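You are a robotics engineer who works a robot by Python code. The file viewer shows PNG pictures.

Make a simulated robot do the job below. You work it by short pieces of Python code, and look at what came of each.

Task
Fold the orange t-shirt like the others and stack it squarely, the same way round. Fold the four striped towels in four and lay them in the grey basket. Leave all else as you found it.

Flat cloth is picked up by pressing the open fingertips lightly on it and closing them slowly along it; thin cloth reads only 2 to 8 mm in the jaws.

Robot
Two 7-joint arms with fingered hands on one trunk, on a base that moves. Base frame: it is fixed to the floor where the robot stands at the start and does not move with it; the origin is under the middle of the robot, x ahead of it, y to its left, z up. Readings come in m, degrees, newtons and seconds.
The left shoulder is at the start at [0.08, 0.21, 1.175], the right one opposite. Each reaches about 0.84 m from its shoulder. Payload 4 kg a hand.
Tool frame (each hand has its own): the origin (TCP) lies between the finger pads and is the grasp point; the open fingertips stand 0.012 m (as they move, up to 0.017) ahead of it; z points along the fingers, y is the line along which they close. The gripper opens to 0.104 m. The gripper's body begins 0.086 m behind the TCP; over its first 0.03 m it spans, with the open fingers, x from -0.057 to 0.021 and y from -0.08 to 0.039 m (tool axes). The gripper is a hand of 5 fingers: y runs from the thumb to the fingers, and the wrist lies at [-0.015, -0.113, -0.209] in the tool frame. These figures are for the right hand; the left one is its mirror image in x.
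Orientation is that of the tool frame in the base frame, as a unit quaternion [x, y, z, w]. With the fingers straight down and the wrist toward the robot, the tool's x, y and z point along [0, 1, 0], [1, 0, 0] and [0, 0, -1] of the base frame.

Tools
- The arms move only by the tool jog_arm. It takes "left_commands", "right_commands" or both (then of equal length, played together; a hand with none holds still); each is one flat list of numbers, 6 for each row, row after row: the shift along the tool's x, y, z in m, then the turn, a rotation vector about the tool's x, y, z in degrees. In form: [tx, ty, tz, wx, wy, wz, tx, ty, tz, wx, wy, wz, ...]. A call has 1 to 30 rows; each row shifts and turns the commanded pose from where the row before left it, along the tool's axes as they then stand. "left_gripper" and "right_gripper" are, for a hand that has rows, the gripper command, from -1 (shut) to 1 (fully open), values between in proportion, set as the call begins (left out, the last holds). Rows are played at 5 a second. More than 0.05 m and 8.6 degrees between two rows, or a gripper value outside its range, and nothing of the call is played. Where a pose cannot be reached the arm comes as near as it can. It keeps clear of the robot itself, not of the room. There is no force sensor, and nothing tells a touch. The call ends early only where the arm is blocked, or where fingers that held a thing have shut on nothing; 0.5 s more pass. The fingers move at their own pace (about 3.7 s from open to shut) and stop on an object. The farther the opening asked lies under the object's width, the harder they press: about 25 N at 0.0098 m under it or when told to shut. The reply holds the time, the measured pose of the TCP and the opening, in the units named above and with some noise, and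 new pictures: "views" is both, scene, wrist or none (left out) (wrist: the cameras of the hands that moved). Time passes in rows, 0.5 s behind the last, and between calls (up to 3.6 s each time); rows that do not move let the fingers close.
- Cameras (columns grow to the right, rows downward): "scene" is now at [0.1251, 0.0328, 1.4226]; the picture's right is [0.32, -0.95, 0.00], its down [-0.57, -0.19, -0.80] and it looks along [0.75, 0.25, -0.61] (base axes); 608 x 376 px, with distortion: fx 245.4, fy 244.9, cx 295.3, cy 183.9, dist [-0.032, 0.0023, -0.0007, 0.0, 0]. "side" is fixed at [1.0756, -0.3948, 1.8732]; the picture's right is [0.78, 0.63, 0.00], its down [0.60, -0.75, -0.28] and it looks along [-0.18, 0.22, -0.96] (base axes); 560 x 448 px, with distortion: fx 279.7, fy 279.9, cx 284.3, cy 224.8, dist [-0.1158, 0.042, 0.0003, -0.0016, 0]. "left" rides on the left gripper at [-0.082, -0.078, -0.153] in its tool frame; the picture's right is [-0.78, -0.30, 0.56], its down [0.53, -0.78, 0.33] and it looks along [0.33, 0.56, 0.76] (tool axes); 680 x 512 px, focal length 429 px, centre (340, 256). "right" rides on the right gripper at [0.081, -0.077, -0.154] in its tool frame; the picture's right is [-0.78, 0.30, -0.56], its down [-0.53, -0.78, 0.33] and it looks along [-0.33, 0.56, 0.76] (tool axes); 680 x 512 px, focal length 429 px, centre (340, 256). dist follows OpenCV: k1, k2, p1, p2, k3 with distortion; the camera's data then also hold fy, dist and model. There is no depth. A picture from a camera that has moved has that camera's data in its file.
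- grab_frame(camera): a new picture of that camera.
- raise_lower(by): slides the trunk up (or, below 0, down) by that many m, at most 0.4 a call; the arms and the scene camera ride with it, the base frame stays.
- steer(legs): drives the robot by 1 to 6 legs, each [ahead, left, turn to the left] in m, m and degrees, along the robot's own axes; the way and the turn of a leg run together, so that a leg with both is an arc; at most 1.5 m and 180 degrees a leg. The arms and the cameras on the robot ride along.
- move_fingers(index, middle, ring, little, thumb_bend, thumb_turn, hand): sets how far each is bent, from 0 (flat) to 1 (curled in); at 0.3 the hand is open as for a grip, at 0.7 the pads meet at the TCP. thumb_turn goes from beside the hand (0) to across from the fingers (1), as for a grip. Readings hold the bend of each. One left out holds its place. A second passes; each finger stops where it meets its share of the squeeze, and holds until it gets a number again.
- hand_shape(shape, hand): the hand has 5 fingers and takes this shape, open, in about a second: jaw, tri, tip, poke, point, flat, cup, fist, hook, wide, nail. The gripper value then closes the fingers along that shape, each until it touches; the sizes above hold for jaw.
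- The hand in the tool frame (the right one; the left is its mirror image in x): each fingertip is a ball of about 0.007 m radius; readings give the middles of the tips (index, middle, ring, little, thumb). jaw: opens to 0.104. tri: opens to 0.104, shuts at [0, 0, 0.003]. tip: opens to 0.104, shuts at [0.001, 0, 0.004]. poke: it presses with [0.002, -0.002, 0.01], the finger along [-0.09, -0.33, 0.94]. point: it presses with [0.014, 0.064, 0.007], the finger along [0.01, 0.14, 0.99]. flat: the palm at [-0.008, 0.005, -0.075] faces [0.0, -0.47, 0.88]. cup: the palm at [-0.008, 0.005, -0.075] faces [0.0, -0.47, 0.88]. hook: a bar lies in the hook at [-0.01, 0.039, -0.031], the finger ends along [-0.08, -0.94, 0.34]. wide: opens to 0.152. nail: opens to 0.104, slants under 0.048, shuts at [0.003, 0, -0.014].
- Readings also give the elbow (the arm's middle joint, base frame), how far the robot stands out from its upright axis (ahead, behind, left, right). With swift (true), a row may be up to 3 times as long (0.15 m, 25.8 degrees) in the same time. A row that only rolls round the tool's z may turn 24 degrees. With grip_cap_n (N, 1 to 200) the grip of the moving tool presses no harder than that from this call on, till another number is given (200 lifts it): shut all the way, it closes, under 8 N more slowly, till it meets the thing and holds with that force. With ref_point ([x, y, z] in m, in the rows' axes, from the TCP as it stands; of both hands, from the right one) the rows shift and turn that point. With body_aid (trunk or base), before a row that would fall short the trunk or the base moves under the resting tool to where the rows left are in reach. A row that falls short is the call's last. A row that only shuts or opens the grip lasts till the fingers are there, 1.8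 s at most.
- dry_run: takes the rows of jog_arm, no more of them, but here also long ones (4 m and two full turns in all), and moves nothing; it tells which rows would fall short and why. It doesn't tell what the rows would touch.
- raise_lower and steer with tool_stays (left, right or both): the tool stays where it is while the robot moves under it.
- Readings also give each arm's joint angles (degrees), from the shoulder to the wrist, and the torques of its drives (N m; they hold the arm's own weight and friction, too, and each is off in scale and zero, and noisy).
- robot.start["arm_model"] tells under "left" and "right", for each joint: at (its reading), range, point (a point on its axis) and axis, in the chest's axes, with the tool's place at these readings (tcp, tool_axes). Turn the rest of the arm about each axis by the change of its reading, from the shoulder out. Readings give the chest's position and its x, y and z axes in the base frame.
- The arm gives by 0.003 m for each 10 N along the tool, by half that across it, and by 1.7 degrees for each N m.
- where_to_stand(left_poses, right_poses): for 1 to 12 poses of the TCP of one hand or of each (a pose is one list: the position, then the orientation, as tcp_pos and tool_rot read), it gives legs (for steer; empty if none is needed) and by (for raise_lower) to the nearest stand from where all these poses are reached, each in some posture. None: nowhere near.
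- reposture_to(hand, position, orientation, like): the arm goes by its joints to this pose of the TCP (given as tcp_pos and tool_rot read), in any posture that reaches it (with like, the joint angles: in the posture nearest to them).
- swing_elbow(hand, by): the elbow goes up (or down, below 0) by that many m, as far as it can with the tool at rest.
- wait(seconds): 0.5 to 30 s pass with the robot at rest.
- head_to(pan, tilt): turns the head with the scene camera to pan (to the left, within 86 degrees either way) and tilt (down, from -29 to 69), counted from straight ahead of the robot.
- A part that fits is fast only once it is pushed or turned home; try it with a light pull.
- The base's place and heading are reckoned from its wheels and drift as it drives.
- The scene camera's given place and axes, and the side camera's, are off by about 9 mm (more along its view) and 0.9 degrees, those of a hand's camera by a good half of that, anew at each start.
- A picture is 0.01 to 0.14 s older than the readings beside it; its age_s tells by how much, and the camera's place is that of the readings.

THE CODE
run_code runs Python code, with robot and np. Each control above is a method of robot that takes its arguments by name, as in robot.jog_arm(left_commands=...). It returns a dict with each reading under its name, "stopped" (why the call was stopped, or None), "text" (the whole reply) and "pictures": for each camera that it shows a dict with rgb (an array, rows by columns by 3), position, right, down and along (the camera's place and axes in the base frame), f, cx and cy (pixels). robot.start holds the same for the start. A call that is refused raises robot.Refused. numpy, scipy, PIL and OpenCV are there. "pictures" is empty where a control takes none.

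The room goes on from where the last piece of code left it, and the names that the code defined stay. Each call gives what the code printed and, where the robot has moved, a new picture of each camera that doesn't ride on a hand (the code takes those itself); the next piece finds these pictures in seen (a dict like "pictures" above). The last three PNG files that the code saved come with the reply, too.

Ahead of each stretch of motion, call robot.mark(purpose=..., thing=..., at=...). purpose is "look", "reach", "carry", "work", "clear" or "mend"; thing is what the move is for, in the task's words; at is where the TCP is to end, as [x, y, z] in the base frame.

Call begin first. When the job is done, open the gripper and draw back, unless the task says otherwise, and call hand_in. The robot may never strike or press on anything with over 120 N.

Request:
begin()

```text
The code runs in /workdir/runs/start0.
clock: 0.0
left_tcp_pos: [0.4824, 0.2769, 1.004]
left_tool_rot: [0.708, 0.706, -0.001, -0.001]
left_grip_width: 0.1037
left_shape: jaw
left_bend: [0.3, 0.3, 0.3, 0.3, 0.3, 0.97]
left_fingertips: [[-0.0063, 0.0576, 0.0031], [0.0107, 0.0589, 0.0039], [0.0284, 0.0599, 0.0009], [0.043, 0.0576, -0.0193], [0.0, -0.0593, 0.0023]]
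left_joint angles: [58.4, 59.0, -54.0, 112.5, 47.2, -99.2, 25.8]
left_joint torques: [-0.02, 10.49, 3.32, 2.09, -0.28, 0.82, -0.05]
left_elbow: [0.198, 0.432, 1.01]
right_tcp_pos: [0.4649, -0.1122, 0.984]
right_tool_rot: [0.708, 0.706, -0.001, -0.001]
right_grip_width: 0.1037
right_shape: jaw
right_bend: [0.3, 0.3, 0.3, 0.3, 0.3, 0.97]
right_fingertips: [[0.0057, 0.0582, 0.0032], [-0.0105, 0.0591, 0.0047], [-0.0277, 0.0597, 0.0006], [-0.0431, 0.057, -0.019], [0.0006, -0.0596, 0.0024]]
right_joint angles: [-63.9, 56.0, 59.1, 116.5, -46.3, -96.7, -26.1]
right_joint torques: [-0.14, 9.71, -3.21, 2.16, 0.33, 0.77, -0.01]
right_elbow: [0.172, 0.016, 0.999]
trunk travel left (down, up): [-0.55, 0.29]
robot x, y, heading: [-0.0004, -0.0025, -0.0]
stands out: [0.56, 0.27, 0.51, 0.3]
chest position: [0.0026, 0.0015, 1.175]
chest axes: [[1.0, 0.0, -0.0023], [0.0, 1.0, -0.0013], [0.0023, 0.0013, 1.0]]
head pan, tilt: [18.6, 37.1]
at 0 s; pictures: scene, side
```

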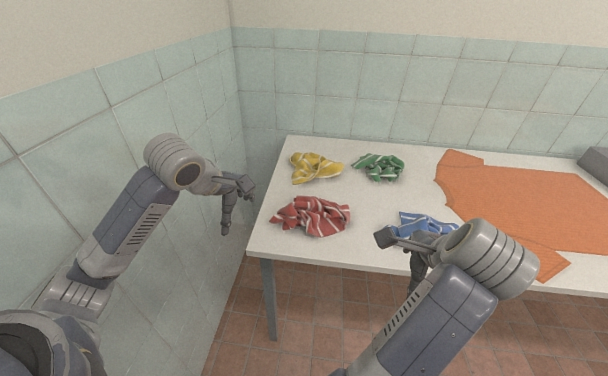

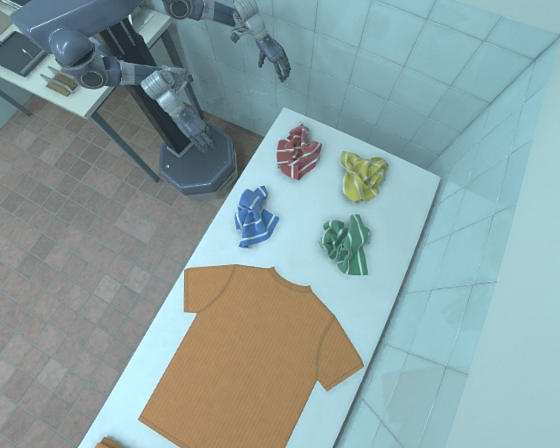

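```python
import numpy as np, cv2, json
from PIL import Image
s=robot.start
for k,v in s.items():
    if k=='pictures':
        for c,p in v.items():
            print(c,{a:(b if a!='rgb' else b.shape) for a,b in p.items()})
    elif k!='text': print(k,v)
def save(rgb,name,scale=2):
    im=Image.fromarray(np.asarray(rgb).astype(np.uint8))
    im=im.resize((int(im.width*scale),int(im.height*scale)),Image.LANCZOS); im.save(name)
save(s['pictures']['scene']['rgb'],'a.png',2.5)
save(s['pictures']['side']['rgb'],'b.png',2.5)
print([m for m in dir(robot) if not m.startswith('_')])
```

```text
stopped None
clock 0.0
left_tcp_pos [0.4824, 0.2769, 1.004]
left_tool_rot [0.708, 0.706, -0.001, -0.001]
left_grip_width 0.1037
left_shape jaw
left_bend [0.3, 0.3, 0.3, 0.3, 0.3, 0.97]
left_fingertips [[-0.0063, 0.0576, 0.0031], [0.0107, 0.0589, 0.0039], [0.0284, 0.0599, 0.0009], [0.043, 0.0576, -0.0193], [0.0, -0.0593, 0.0023]]
left_joint angles [58.4, 59.0, -54.0, 112.5, 47.2, -99.2, 25.8]
left_joint torques [-0.02, 10.49, 3.32, 2.09, -0.28, 0.82, -0.05]
left_elbow [0.198, 0.432, 1.01]
right_tcp_pos [0.4649, -0.1122, 0.984]
right_tool_rot [0.708, 0.706, -0.001, -0.001]
right_grip_width 0.1037
right_shape jaw
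right_bend [0.3, 0.3, 0.3, 0.3, 0.3, 0.97]
right_fingertips [[0.0057, 0.0582, 0.0032], [-0.0105, 0.0591, 0.0047], [-0.0277, 0.0597, 0.0006], [-0.0431, 0.057, -0.019], [0.0006, -0.0596, 0.0024]]
right_joint angles [-63.9, 56.0, 59.1, 116.5, -46.3, -96.7, -26.1]
right_joint torques [-0.14, 9.71, -3.21, 2.16, 0.33, 0.77, -0.01]
right_elbow [0.172, 0.016, 0.999]
trunk travel left (down, up) [-0.55, 0.29]
robot x, y, heading [-0.0004, -0.0025, -0.0]
stands out [0.56, 0.27, 0.51, 0.3]
chest position [0.0026, 0.0015, 1.175]
chest axes [[1.0, 0.0, -0.0023], [0.0, 1.0, -0.0013], [0.0023, 0.0013, 1.0]]
head pan, tilt [18.6, 37.1]
scene {'position': array([0.1251, 0.0328, 1.4226]), 'right': array([ 3.188e-01, -9.478e-01,  5.000e-04]), 'down': array([-0.5737, -0.1934, -0.7959]), 'along': array([ 0.7545,  0.2535, -0.6054]), 'f': 245.4, 'cx': 295.3, 'cy': 183.9, 'fy': 244.9, 'dist': array([-0.032 ,  0.0023, -0.0007,  0.    ,  0.    ]), 'model': 'radial', 'age_s': 0.041, 'rgb': (376, 608, 3)}
right {'position': array([ 0.3878, -0.0297,  1.1387]), 'right': array([ 0.2964, -0.7763,  0.5564]), 'down': array([-0.7774, -0.5345, -0.3317]), 'along': array([ 0.5548, -0.3341, -0.7619]), 'f': 428.6, 'cx': 340.0, 'cy': 256.0, 'age_s': 0.038, 'rgb': (512, 680, 3)}
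left {'position': array([0.405 , 0.1945, 1.157 ]), 'right': array([-0.2964, -0.7769, -0.5554]), 'down': array([-0.7779,  0.5338, -0.3316]), 'along': array([ 0.5541,  0.3338, -0.7626]), 'f': 428.6, 'cx': 340.0, 'cy': 256.0, 'age_s': 0.044, 'rgb': (512, 680, 3)}
side {'position': array([ 1.0756, -0.3948,  1.8732]), 'right': array([0.7782, 0.628 , 0.    ]), 'down': array([ 0.602 , -0.7459, -0.2849]), 'along': array([-0.1789,  0.2217, -0.9585]), 'f': 279.7, 'cx': 284.3, 'cy': 224.8, 'fy': 279.9, 'dist': array([-0.1158,  0.042 ,  0.0003, -0.0016,  0.    ]), 'model': 'radial', 'age_s': 0.088, 'rgb': (448, 560, 3)}
arm_model {'left': {'at': [58.45, 58.96, -54.0, 112.45, 47.15, -99.19, 25.84], 'range': [[-107.0, 107.0], [-66.0, 124.0], [-147.0, 147.0], [2.0, 147.0], [-164.0, 164.0], [-115.0, 115.0], [-172.0, 172.0]], 'point': [[0.0772, 0.2084, 0.0705], [0.0774, 0.2085, 0.0005], [0.1178, 0.2743, -0.0457], [0.1953, 0.431, -0.1637], [0.2392, 0.3773, -0.0944], [0.3638, 0.2891, 0.0409], [0.4061, 0.2892, -0.0149]], 'axis': [[-0.0023, -0.0013, 1.0], [0.8521, -0.5233, 0.0012], [-0.4495, -0.7308, 0.5137], [0.2841, -0.6622, -0.6934], [-0.611, 0.4323, -0.6632], [-0.3485, -0.8991, -0.265], [-0.6041, -0.0007, 0.7969]], 'slides': [False, False, False, False, False, False, False], 'tcp': [0.4778, 0.2744, -0.168], 'tool_axes': [[0.0013, 1.0, 0.0019], [1.0, -0.0013, 0.0028], [0.0028, 0.0019, -1.0]]}, 'right': {'at': [-63.86, 55.96, 59.11, 116.52, -46.28, -96.75, -26.1], 'range': [[-107.0, 107.0], [-66.0, 124.0], [-147.0, 147.0], [2.0, 147.0], [-164.0, 164.0], [-115.0, 115.0], [-172.0, 172.0]], 'point': [[0.0772, -0.2116, 0.07], [0.0774, -0.2115, 0.0], [0.1103, -0.1445, -0.0502], [0.1693, 0.0143, -0.1759], [0.216, -0.0402, -0.1091], [0.3462, -0.1301, 0.0197], [0.3886, -0.13, -0.0361]], 'axis': [[0.0023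, 0.0013, -1.0], [0.8977, -0.4405, 0.0015], [0.3663, 0.7446, -0.558], [0.2509, -0.6565, -0.7114], [0.6382, -0.4404, 0.6314], [-0.3527, -0.8963, -0.2687], [0.6046, 0.0009, -0.7965]], 'slides': [False, False, False, False, False, False, False], 'tcp': [0.4605, -0.1147, -0.1891], 'tool_axes': [[0.0025, 1.0, 0.003], [1.0, -0.0025, 0.0035], [0.0035, 0.003, -1.0]]}}
['Refused', 'start']
at 0 s; pictures: a.png, b.png
```

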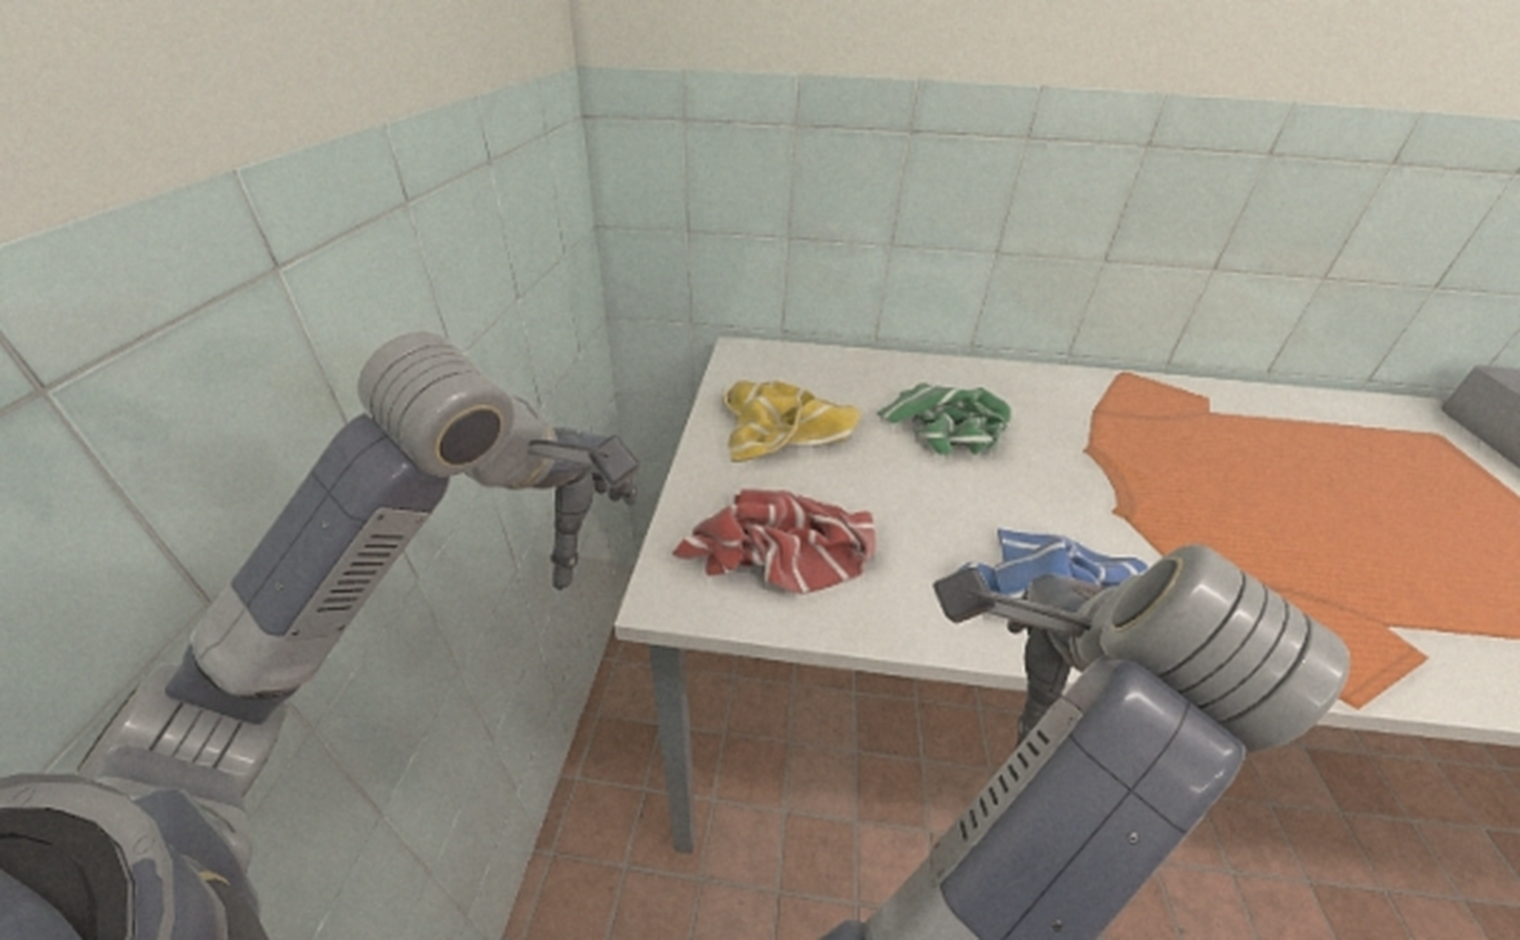

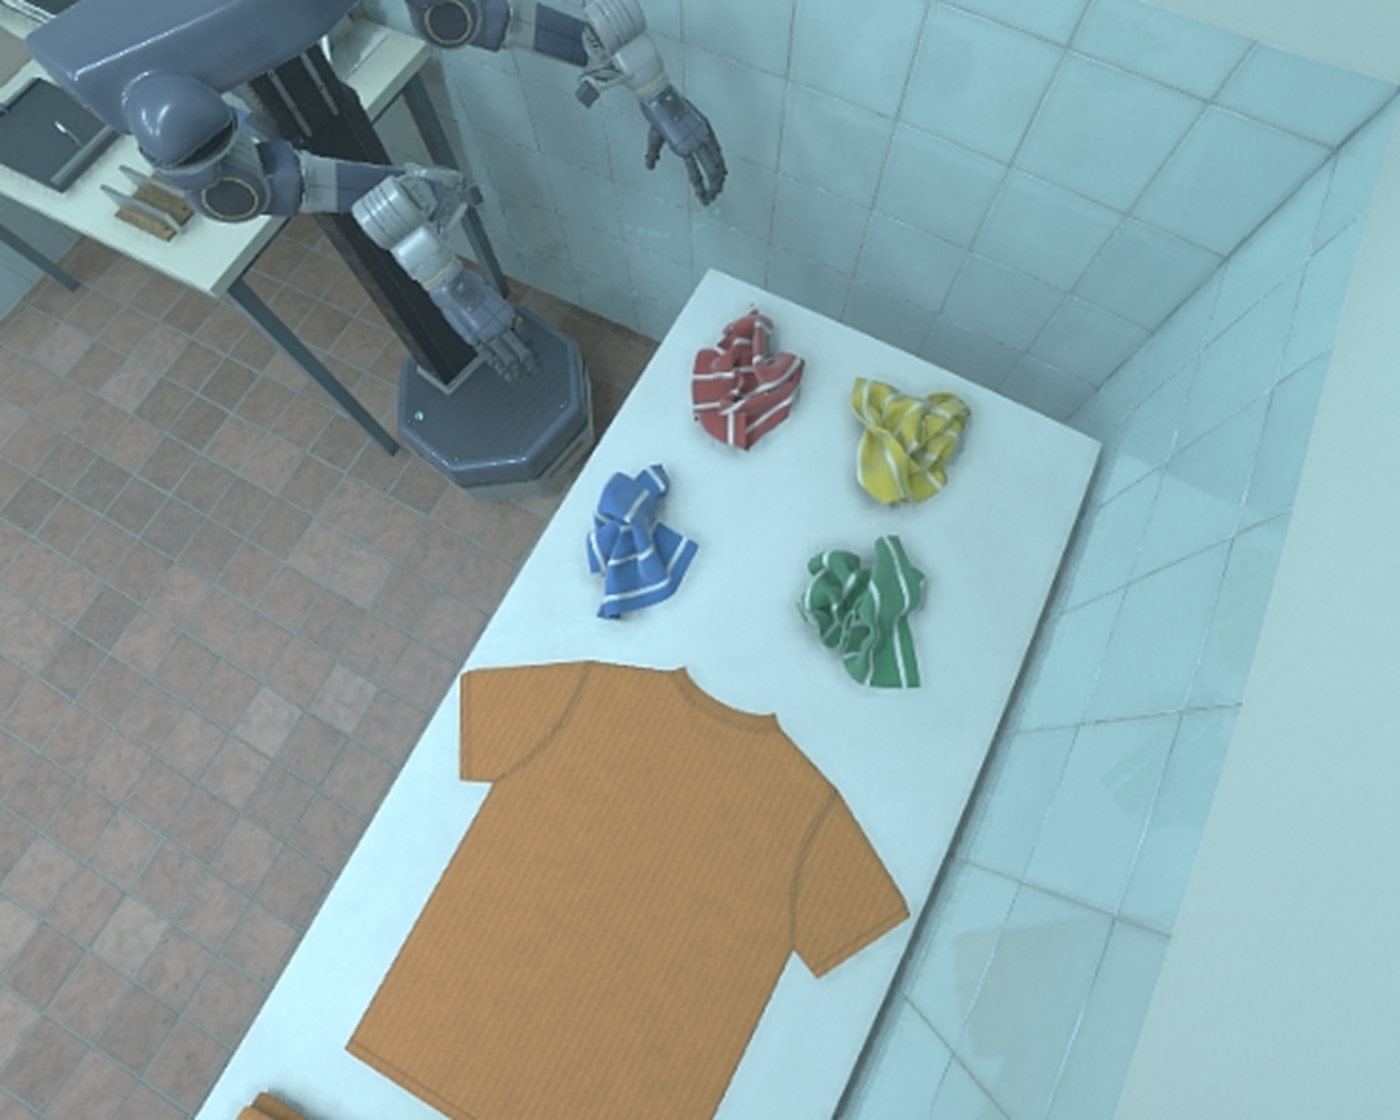

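```python
robot.mark(purpose="look", thing="stack of t-shirts and grey basket", at=[0.4649,-0.1122,0.984])
r=robot.head_to(pan=-45,tilt=33)
print(r['text'])
P0=r['pictures']['scene']
save(P0['rgb'],'a.png',2.5)
save(s['pictures']['right']['rgb'],'b.png',1.5)
save(s['pictures']['left']['rgb'],'c.png',1.5)
```

```text
clock: 1.7
left_tcp_pos: [0.4828, 0.2767, 1.0041]
left_tool_rot: [0.708, 0.706, -0.002, -0.001]
left_grip_width: 0.1037
left_shape: jaw
left_bend: [0.3, 0.3, 0.3, 0.3, 0.3, 0.97]
left_fingertips: [[-0.0063, 0.0576, 0.0031], [0.0107, 0.0589, 0.0039], [0.0284, 0.0599, 0.0009], [0.043, 0.0576, -0.0193], [0.0, -0.0593, 0.0023]]
left_joint angles: [58.3, 59.0, -54.0, 112.3, 47.2, -99.2, 25.9]
left_joint torques: [-0.08, 10.32, 3.14, 2.2, -0.32, 0.82, -0.03]
left_elbow: [0.198, 0.432, 1.0109]
right_tcp_pos: [0.4646, -0.112, 0.9841]
right_tool_rot: [0.708, 0.706, -0.001, -0.001]
right_grip_width: 0.1037
right_shape: jaw
right_bend: [0.3, 0.3, 0.3, 0.3, 0.3, 0.97]
right_fingertips: [[0.0057, 0.0582, 0.0032], [-0.0105, 0.0591, 0.0047], [-0.0277, 0.0597, 0.0006], [-0.0431, 0.057, -0.019], [0.0006, -0.0596, 0.0024]]
right_joint angles: [-63.9, 56.0, 59.0, 116.5, -46.4, -96.8, -26.1]
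right_joint torques: [-0.36, 9.7, -3.19, 2.08, 0.33, 0.77, -0.02]
right_elbow: [0.171, 0.016, 0.999]
trunk travel left (down, up): [-0.55, 0.29]
robot x, y, heading: [-0.0004, -0.0025, -0.0]
stands out: [0.56, 0.27, 0.51, 0.3]
chest position: [0.0026, 0.0015, 1.175]
chest axes: [[1.0, 0.0, -0.0022], [0.0, 1.0, -0.0012], [0.0022, 0.0012, 1.0]]
head pan, tilt: [-45.0, 33.0]
at 2 s; pictures: scene, side, a.png, b.png, c.png
```

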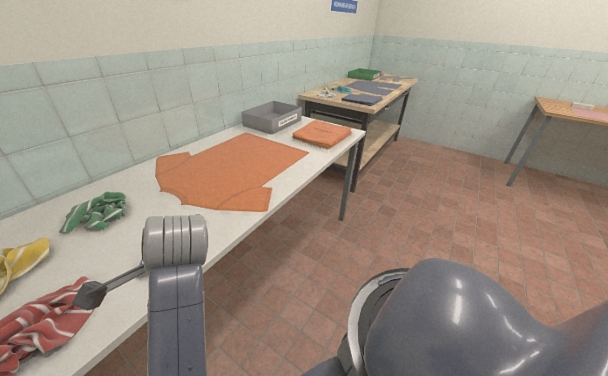

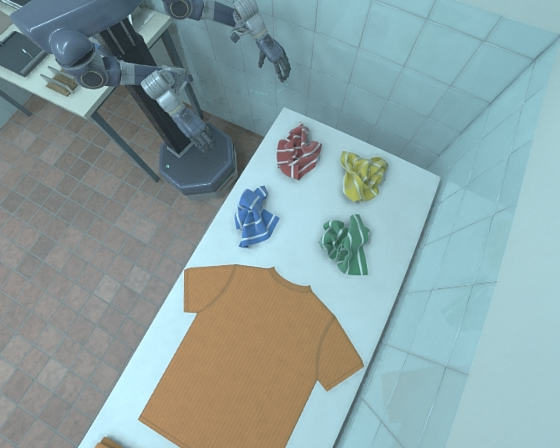

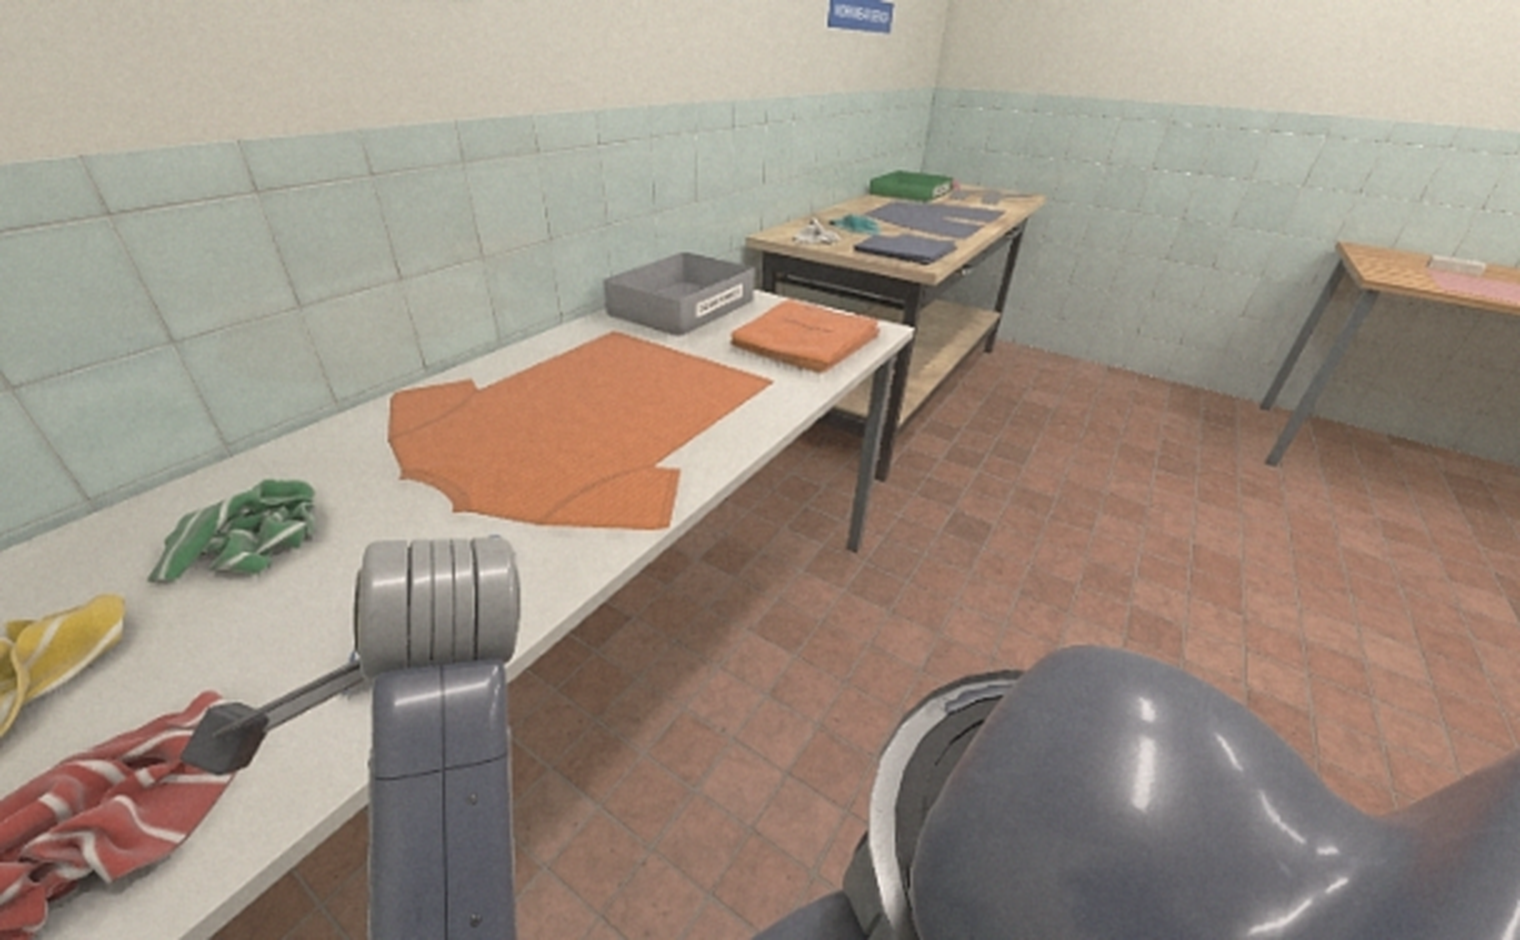

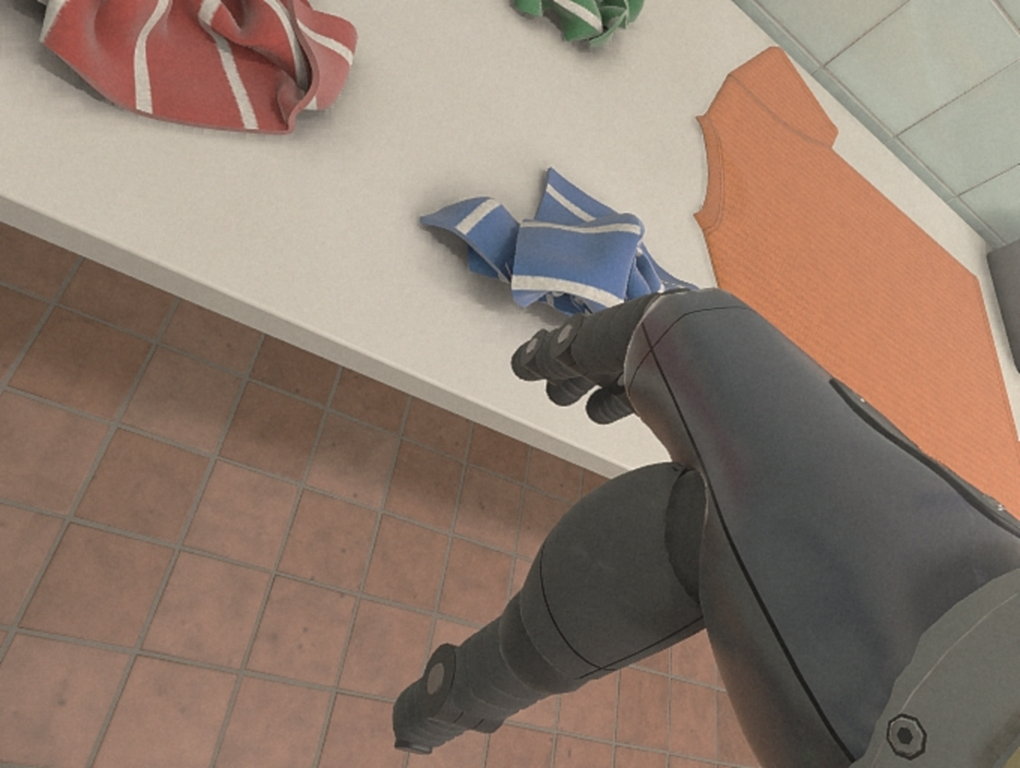

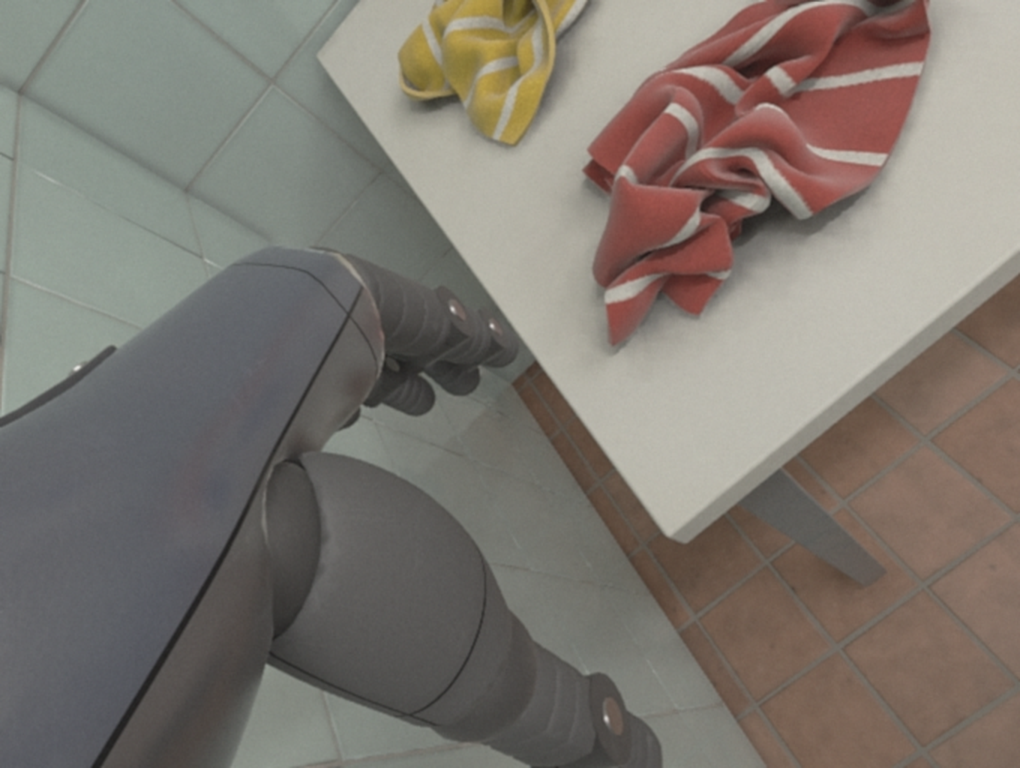

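```python
from scipy.spatial.transform import Rotation as Rot
def camK(p):
    K=np.array([[p['f'],0,p['cx']],[0,p.get('fy',p['f']),p['cy']],[0,0,1.]])
    d=np.array(p.get('dist',np.zeros(5)),float)
    R=np.array([p['right'],p['down'],p['along']],float)
    U,_,Vt=np.linalg.svd(R); R=U@Vt
    return K,d,R,np.array(p['position'],float)
def ray(p,uv):
    K,d,R,C=camK(p)
    n=cv2.undistortPointsIter(np.array([[uv]],float),K,d,None,None,(3,100,1e-9))[0,0]
    v=R.T@np.array([n[0],n[1],1.]); return C,v/np.linalg.norm(v)
def onz(p,uv,z):
    C,v=ray(p,uv); return C+v*(z-C[2])/v[2]
def proj(p,X):
    K,d,R,C=camK(p); X=np.asarray(X,float); sh=X.shape[:-1]
    Y=(X.reshape(-1,3)-C)@R.T
    z=np.maximum(Y[:,2],1e-6); x=Y[:,0]/z; y=Y[:,1]/z; r2=x*x+y*y
    f=1+d[0]*r2+d[1]*r2**2+d[4]*r2**3
    xd=x*f+2*d[2]*x*y+d[3]*(r2+2*x*x); yd=y*f+d[2]*(r2+2*y*y)+2*d[3]*x*y
    uv=np.stack([K[0,0]*xd+K[0,2],K[1,1]*yd+K[1,2]],-1)
    uv[(Y[:,2]<0.01)|(r2>4)]=-1000
    return uv.reshape(sh+(2,))
def tri(obs):
    A=np.zeros((3,3));b=np.zeros(3);rs=[]
    for p,uv in obs:
        C,v=ray(p,uv);M=np.eye(3)-np.outer(v,v);A+=M;b+=M@C;rs.append((C,M))
    X=np.linalg.solve(A,b); return X,[round(float(np.linalg.norm(M@(X-C))),4) for C,M in rs]
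S0=s['pictures']['scene'];SD0=s['pictures']['side'];L0=s['pictures']['left'];R0=s['pictures']['right']
def u(x,y,k): return ((x+.5)/k-.5,(y+.5)/k-.5)
print('near-left',tri([(S0,u(616,626,2.5)),(SD0,u(711,268,2.5)),(L0,u(668,535,1.5))]))
print('far-left',tri([(S0,u(719,337,2.5)),(SD0,u(1102,443,2.5)),(L0,u(317,56,1.5))]))
print('sleeve near top',tri([(S0,u(1358,708,2.5)),(SD0,u(461,674,2.5)),(P0,u(669,528,2.5))]))
print('sleeve near bot',tri([(S0,u(1427,657,2.5)),(SD0,u(461,779,2.5)),(P0,u(680,469,2.5))]))
print('collar near',tri([(S0,u(1114,512,2.5)),(SD0,u(685,667,2.5)),(P0,u(454,511,2.5)),(R0,u(694,215,1.5))]))
print('collar far',tri([(S0,u(1084,451,2.5)),(SD0,u(775,713,2.5)),(P0,u(400,477,2.5)),(R0,u(696,117,1.5))]))
print('sleeve far top',tri([(S0,u(1124,373,2.5)),(SD0,u(909,914,2.5)),(P0,u(392,393,2.5)),(R0,u(776,46,1.5))]))
print('hem near',tri([(SD0,u(346,1048,2.5)),(P0,u(773,382,2.5))]))
```

```text
near-left (array([0.51506738, 0.30201305, 0.81240753]), [0.0197, 0.0078, 0.0128])
far-left (array([1.27068974, 0.45025197, 0.81464247]), [0.0204, 0.0043, 0.0161])
sleeve near top (array([ 0.69465342, -0.52054377,  0.80987083]), [0.0154, 0.01, 0.0143])
sleeve near bot (array([ 0.80275987, -0.63468387,  0.8119956 ]), [0.0178, 0.0081, 0.0164])
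collar near (array([ 0.95247178, -0.29645863,  0.81283301]), [0.0113, 0.0072, 0.024, 0.0174])
collar far (array([ 1.10127741, -0.26773761,  0.8164032 ]), [0.0112, 0.0054, 0.0264, 0.0202])
sleeve far top (array([ 1.42420524, -0.374268  ,  0.81932715]), [0.0104, 0.0045, 0.0312, 0.0226])
hem near (array([ 0.92723391, -1.00349929,  0.83002696]), [0.0001, 0.0001])
at 2 s; pictures: none, as the robot has not moved
```

```python
def topdown(p,x0,x1,y0,y1,z,res=0.002,grid=0.1,T=None):
    # picture: up = +x, left = +y ; T optional (R2,t2) maps work coords to base coords
    xs=np.arange(x1,x0,-res); ys=np.arange(y1,y0,-res)
    X,Y=np.meshgrid(xs,ys,indexing='ij'); P=np.stack([X,Y,np.full_like(X,z)],-1)
    if T is not None: P=T(P)
    uv=proj(p,P).astype(np.float32)
    im=cv2.remap(np.asarray(p['rgb']).astype(np.uint8),uv[...,0],uv[...,1],cv2.INTER_CUBIC)
    im=np.ascontiguousarray(im)
    if grid:
        ov=im.copy()
        for gx in np.arange(np.ceil(x0/grid-1e-9)*grid,x1,grid):
            rr=int(round((x1-gx)/res)); cv2.line(ov,(0,rr),(im.shape[1],rr),(0,0,0),1)
        for gy in np.arange(np.ceil(y0/grid-1e-9)*grid,y1,grid):
            c=int(round((y1-gy)/res)); cv2.line(ov,(c,0),(c,im.shape[0]),(0,0,0),1)
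        im=cv2.addWeighted(im,0.75,ov,0.25,0)
        for gx in np.arange(np.ceil(x0/grid-1e-9)*grid,x1,grid):
            rr=int(round((x1-gx)/res)); cv2.putText(im,'%.2f'%gx,(2,rr-2),0,0.45,(160,0,160),1,cv2.LINE_AA)
        for gy in np.arange(np.ceil(y0/grid-1e-9)*grid,y1,grid):
            c=int(round((y1-gy)/res)); cv2.putText(im,'%.2f'%gy,(c+2,12),0,0.45,(160,0,160),1,cv2.LINE_AA)
    return im
save(topdown(SD0,0.3,1.9,-1.9,0.6,0.812),'a.png',1)
save(topdown(P0,0.3,1.9,-1.9,0.6,0.812),'b.png',1)
save(P0['rgb'][90:165,230:375],'c.png',9)
```

```text
at 2 s; pictures: a.png, b.png, c.png
```

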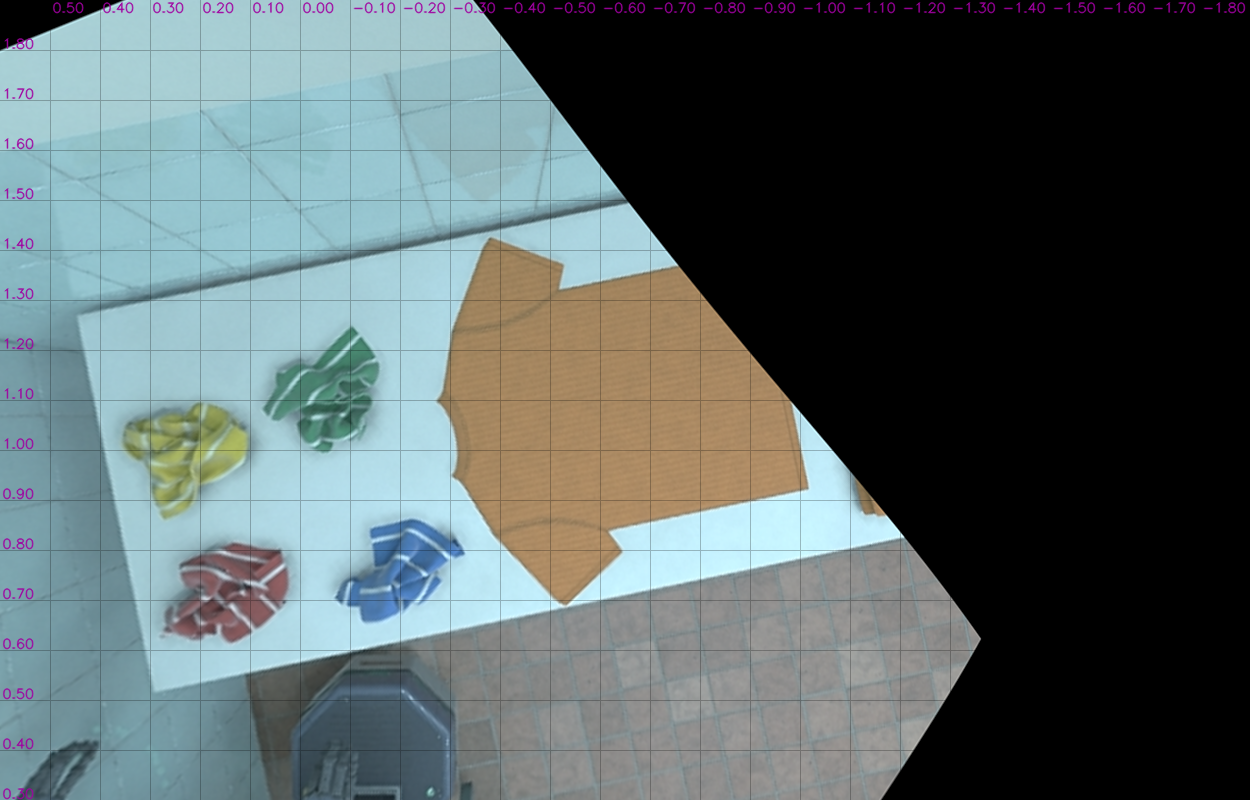

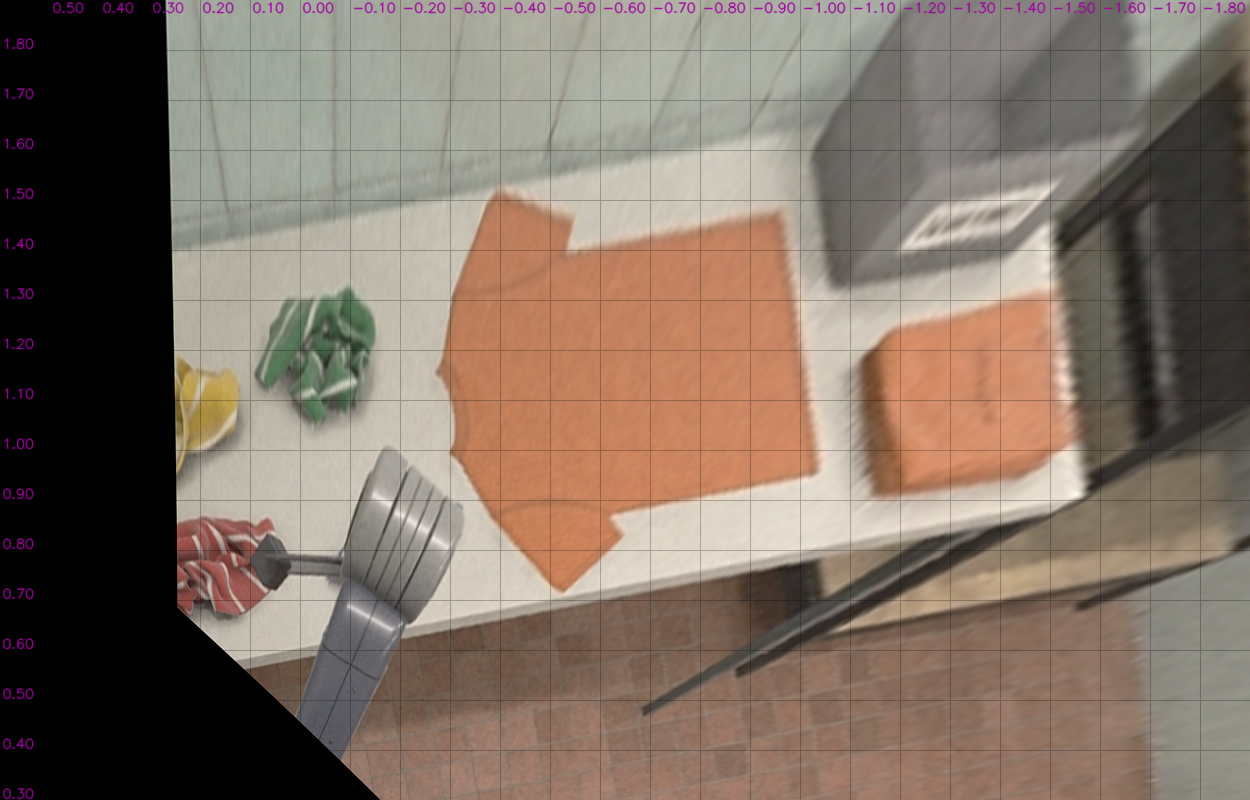

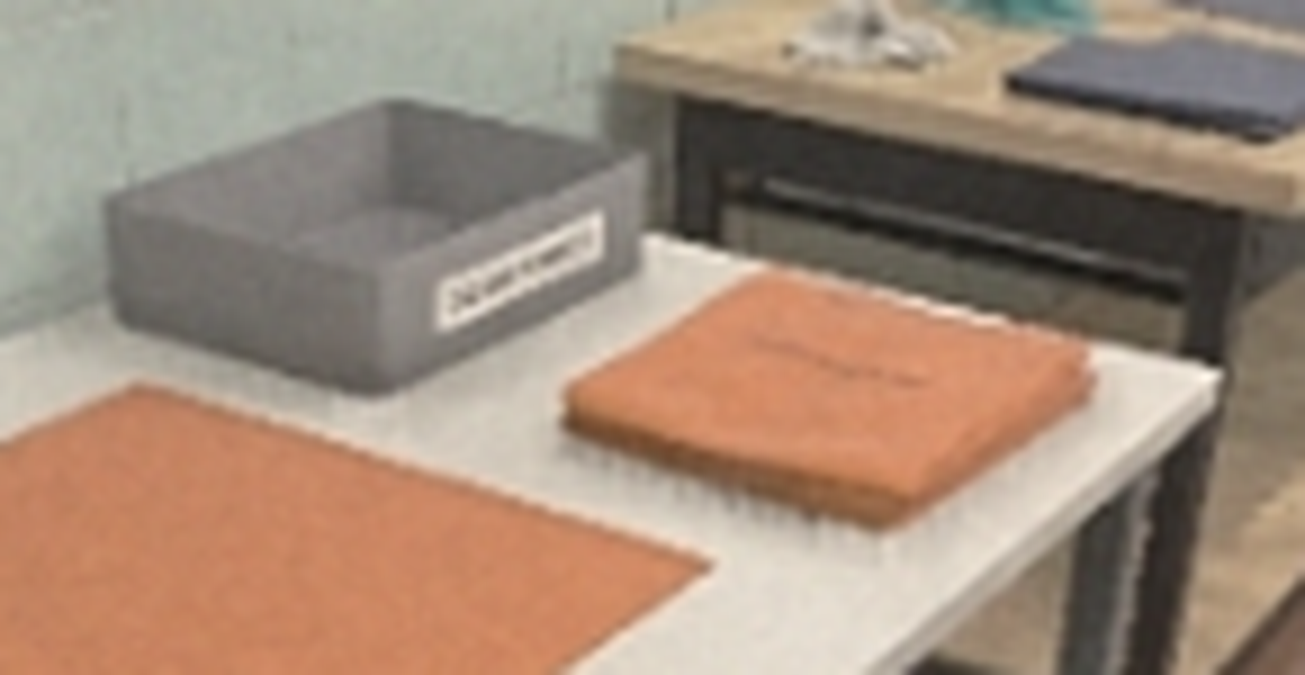

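```python
from scipy.optimize import least_squares
CAL={k:np.zeros(6) for k in ['scene','side','left','right']}
def corr(p,c):
    K,d,R,C=camK(p)
    R2=Rot.from_rotvec(c[3:]).as_matrix()@R
    q=dict(p); q['position']=C+R.T@c[:3]; q['right'],q['down'],q['along']=R2; return q
imgs={'S0':(S0,'scene'),'P0':(P0,'scene'),'SD0':(SD0,'side'),'L0':(L0,'left'),'R0':(R0,'right')}
OBS={ # name:(dz or None,[(img,uv)])
'tNL':(0,[('S0',u(616,626,2.5)),('SD0',u(711,268,2.5)),('L0',u(668,535,1.5))]),
'tFL':(0,[('S0',u(719,337,2.5)),('SD0',u(1102,443,2.5)),('L0',u(317,56,1.5))]),
'sNT':(.002,[('S0',u(1358,708,2.5)),('SD0',u(461,674,2.5)),('P0',u(669,528,2.5))]),
'sNB':(.002,[('S0',u(1427,657,2.5)),('SD0',u(461,779,2.5)),('P0',u(680,469,2.5))]),
'cN':(.002,[('S0',u(1114,512,2.5)),('SD0',u(685,667,2.5)),('P0',u(454,511,2.5)),('R0',u(694,215,1.5))]),
'cF':(.002,[('S0',u(1084,451,2.5)),('SD0',u(775,713,2.5)),('P0',u(400,477,2.5)),('R0',u(696,117,1.5))]),
'sFT':(.002,[('S0',u(1124,373,2.5)),('SD0',u(909,914,2.5)),('P0',u(392,393,2.5)),('R0',u(776,46,1.5))]),
'sFB':(.002,[('S0',u(1209,398,2.5)),('SD0',u(818,977,2.5)),('P0',u(472,379,2.5)),('R0',u(838,131,1.5))]),
'aF':(.002,[('S0',u(1210,412,2.5)),('SD0',u(794,949,2.5)),('P0',u(477,389,2.5)),('R0',u(833,149,1.5))]),
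'aN':(.002,[('S0',u(1391,627,2.5)),('SD0',u(493,783,2.5)),('P0',u(655,466,2.5))]),
'hN':(.002,[('SD0',u(346,1048,2.5)),('P0',u(773,382,2.5))]),
'hF':(.002,[('S0',u(1437,434,2.5)),('P0',u(612,332,2.5)),('R0',u(976,277,1.5))]),
'redtip':(None,[('S0',u(672,552,2.5)),('L0',u(612,346,1.5))]),
'bluetip':(None,[('S0',u(998,529,2.5)),('SD0',u(698,544,2.5)),('R0',u(549,167,1.5))]),
'yeltip':(None,[('S0',u(732,461,2.5)),('SD0',u(856,377,2.5)),('L0',u(513,144,1.5))]),
'greentip':(None,[('S0',u(877,412,2.5)),('SD0',u(896,535,2.5)),('P0',u(149,580,2.5))]),
}
def tipw(rd,h,i):
    return np.array(rd[h+'_tcp_pos'])+Rot.from_quat(rd[h+'_tool_rot']).apply(rd[h+'_fingertips'][i])
def crop(p,uv,half=20,k=10,marks=()):
    im=np.asarray(p['rgb']).astype(np.uint8); x0=int(round(uv[0]))-half;y0=int(round(uv[1]))-half
    M=np.array([[k,0,-(x0-.5)*k-.5],[0,k,-(y0-.5)*k-.5]],float)
    c=cv2.warpAffine(im,M,(2*half*k,2*half*k),flags=cv2.INTER_CUBIC)
    for m in marks:
        q=M@np.array([m[0],m[1],1]); cv2.circle(c,(int(round(q[0])),int(round(q[1]))),3,(255,0,0),-1)
    return c
def bundle(imgs,OBS,known=[],z0=0.812,verbose=True):
    names=list(OBS); cams=list(CAL)
    X0=[tri([(corr(imgs[i][0],CAL[imgs[i][1]]),uv) for i,uv in OBS[n][1]])[0] for n in names]
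    x0=np.concatenate([np.concatenate([CAL[c] for c in cams]),[z0],np.ravel(X0)])
    sig={'scene':(.006,.009,.6),'side':(.006,.009,.6),'left':(.003,.005,.33),'right':(.003,.005,.33)}
    def res(x):
        cal={c:x[6*i:6*i+6] for i,c in enumerate(cams)}; z=x[24]; X=x[25:].reshape(-1,3); r=[]
        cs={k:corr(p,cal[c]) for k,(p,c) in imgs.items()}
        for c in cams:
            a,b,d=sig[c]; r+=list(cal[c]/np.array([a,a,b]+[np.radians(d)]*3))
        for n,Xi in zip(names,X):
            if OBS[n][0] is not None: r.append((Xi[2]-z-OBS[n][0])/.001)
            for i,uv in OBS[n][1]: r+=list((proj(cs[i],Xi)-uv)/.6)
        for i,Xk,uv,sg in known: r+=list((proj(cs[i],Xk)-uv)/sg)
        return np.array(r)
    o=least_squares(res,x0,loss='soft_l1',x_scale=.01)
    cov=np.linalg.inv(o.jac.T@o.jac)
    cal={c:o.x[6*i:6*i+6] for i,c in enumerate(cams)}
    if verbose:
        print('cost',o.cost,'z',o.x[24],'+-',cov[24,24]**.5)
        for c in cams: print(c,np.round(cal[c][:3]*1000,1),np.round(np.degrees(cal[c][3:]),2))
    return cal,o.x[24],dict(zip(names,o.x[25:].reshape(-1,3)))
cal,z,PT=bundle(imgs,OBS)
np.set_printoptions(precision=4,suppress=True,linewidth=150)
for n in PT: print(n,PT[n],[np.round(proj(corr(imgs[i][0],cal[imgs[i][1]]),PT[n])-uv,1).tolist() for i,uv in OBS[n][1]])
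tiles=[]
for p,c,h in [(SD0,'side','left'),(SD0,'side','right'),(S0,'scene','left')]:
    q=corr(p,cal[c]); m=[proj(q,tipw(s,h,i)) for i in range(5)]
    tiles.append(crop(p,np.mean(m,0),30,8,m))
save(np.hstack(tiles),'a.png',1)
tiles=[]
for p,c,h in [(L0,'left','left'),(R0,'right','right')]:
    q=corr(p,cal[c]); m=[proj(q,tipw(s,h,i)) for i in range(5)]
    tiles.append(crop(p,(340,370),170,2,m))
save(np.hstack(tiles),'b.png',1)
```

```text
cost 16.57989729905894 z 0.8011135917060485 +- 0.006295006501786304
scene [10.2  7.2  9.4] [ 0.81 -0.54  0.95]
side [-1.7 -1.6  5.2] [ 0.07  0.03 -0.56]
left [-2.8  0.6  5.6] [ 0.07  0.2  -0.12]
right [ 3.5 -1.1 -0.6] [-0.17  0.14  0.01]
tNL [0.5167 0.2976 0.8011] [[0.1, 0.1], [-0.5, 0.2], [-0.1, -0.0]]
tFL [1.2731 0.4456 0.801 ] [[-0.1, -0.2], [-0.1, 0.0], [-0.0, -0.0]]
sNT [ 0.6827 -0.5268  0.803 ] [[0.1, 0.3], [0.4, -0.2], [-0.1, -0.5]]
sNB [ 0.7907 -0.6415  0.8031] [[0.2, 0.1], [0.4, -0.1], [-0.0, -0.0]]
cN [ 0.9451 -0.3027  0.8028] [[-0.4, -0.1], [0.1, -0.2], [-0.1, 0.3], [0.5, 0.1]]
cF [ 1.0948 -0.2747  0.8031] [[-0.3, 0.0], [-0.2, 0.2], [-0.0, 0.6], [0.2, -0.1]]
sFT [ 1.4202 -0.3825  0.803 ] [[-0.5, -0.3], [0.1, -0.1], [0.9, 0.2], [0.2, -0.0]]
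sFB [ 1.3674 -0.5297  0.8044] [[-0.2, 0.1], [0.2, 0.4], [-0.2, 0.3], [-0.4, 0.5]]
aF [ 1.3161 -0.5214  0.8031] [[0.2, -0.1], [-0.5, 0.1], [0.6, 0.1], [-0.2, -0.5]]
aN [ 0.8298 -0.6174  0.803 ] [[-0.3, -0.0], [-0.5, 0.0], [0.1, -0.3]]
hN [ 0.9127 -1.0181  0.803 ] [[0.0, -0.1], [0.0, -0.4]]
hF [ 1.3893 -0.9234  0.8032] [[-0.2, -0.1], [0.5, -0.2], [-0.1, 0.0]]
redtip [0.6196 0.2685 0.8376] [[-0.1, 0.1], [0.0, -0.0]]
bluetip [ 0.8396 -0.1373  0.8098] [[0.7, 0.1], [0.4, -0.2], [-0.1, -0.0]]
yeltip [0.8632 0.2711 0.8087] [[0.2, -0.7], [0.1, -0.1], [0.1, 0.1]]
greentip [1.0798 0.0719 0.8082] [[0.3, 0.5], [0.1, -0.0], [-0.3, -0.1]]
at 2 s; pictures: a.png, b.png
```

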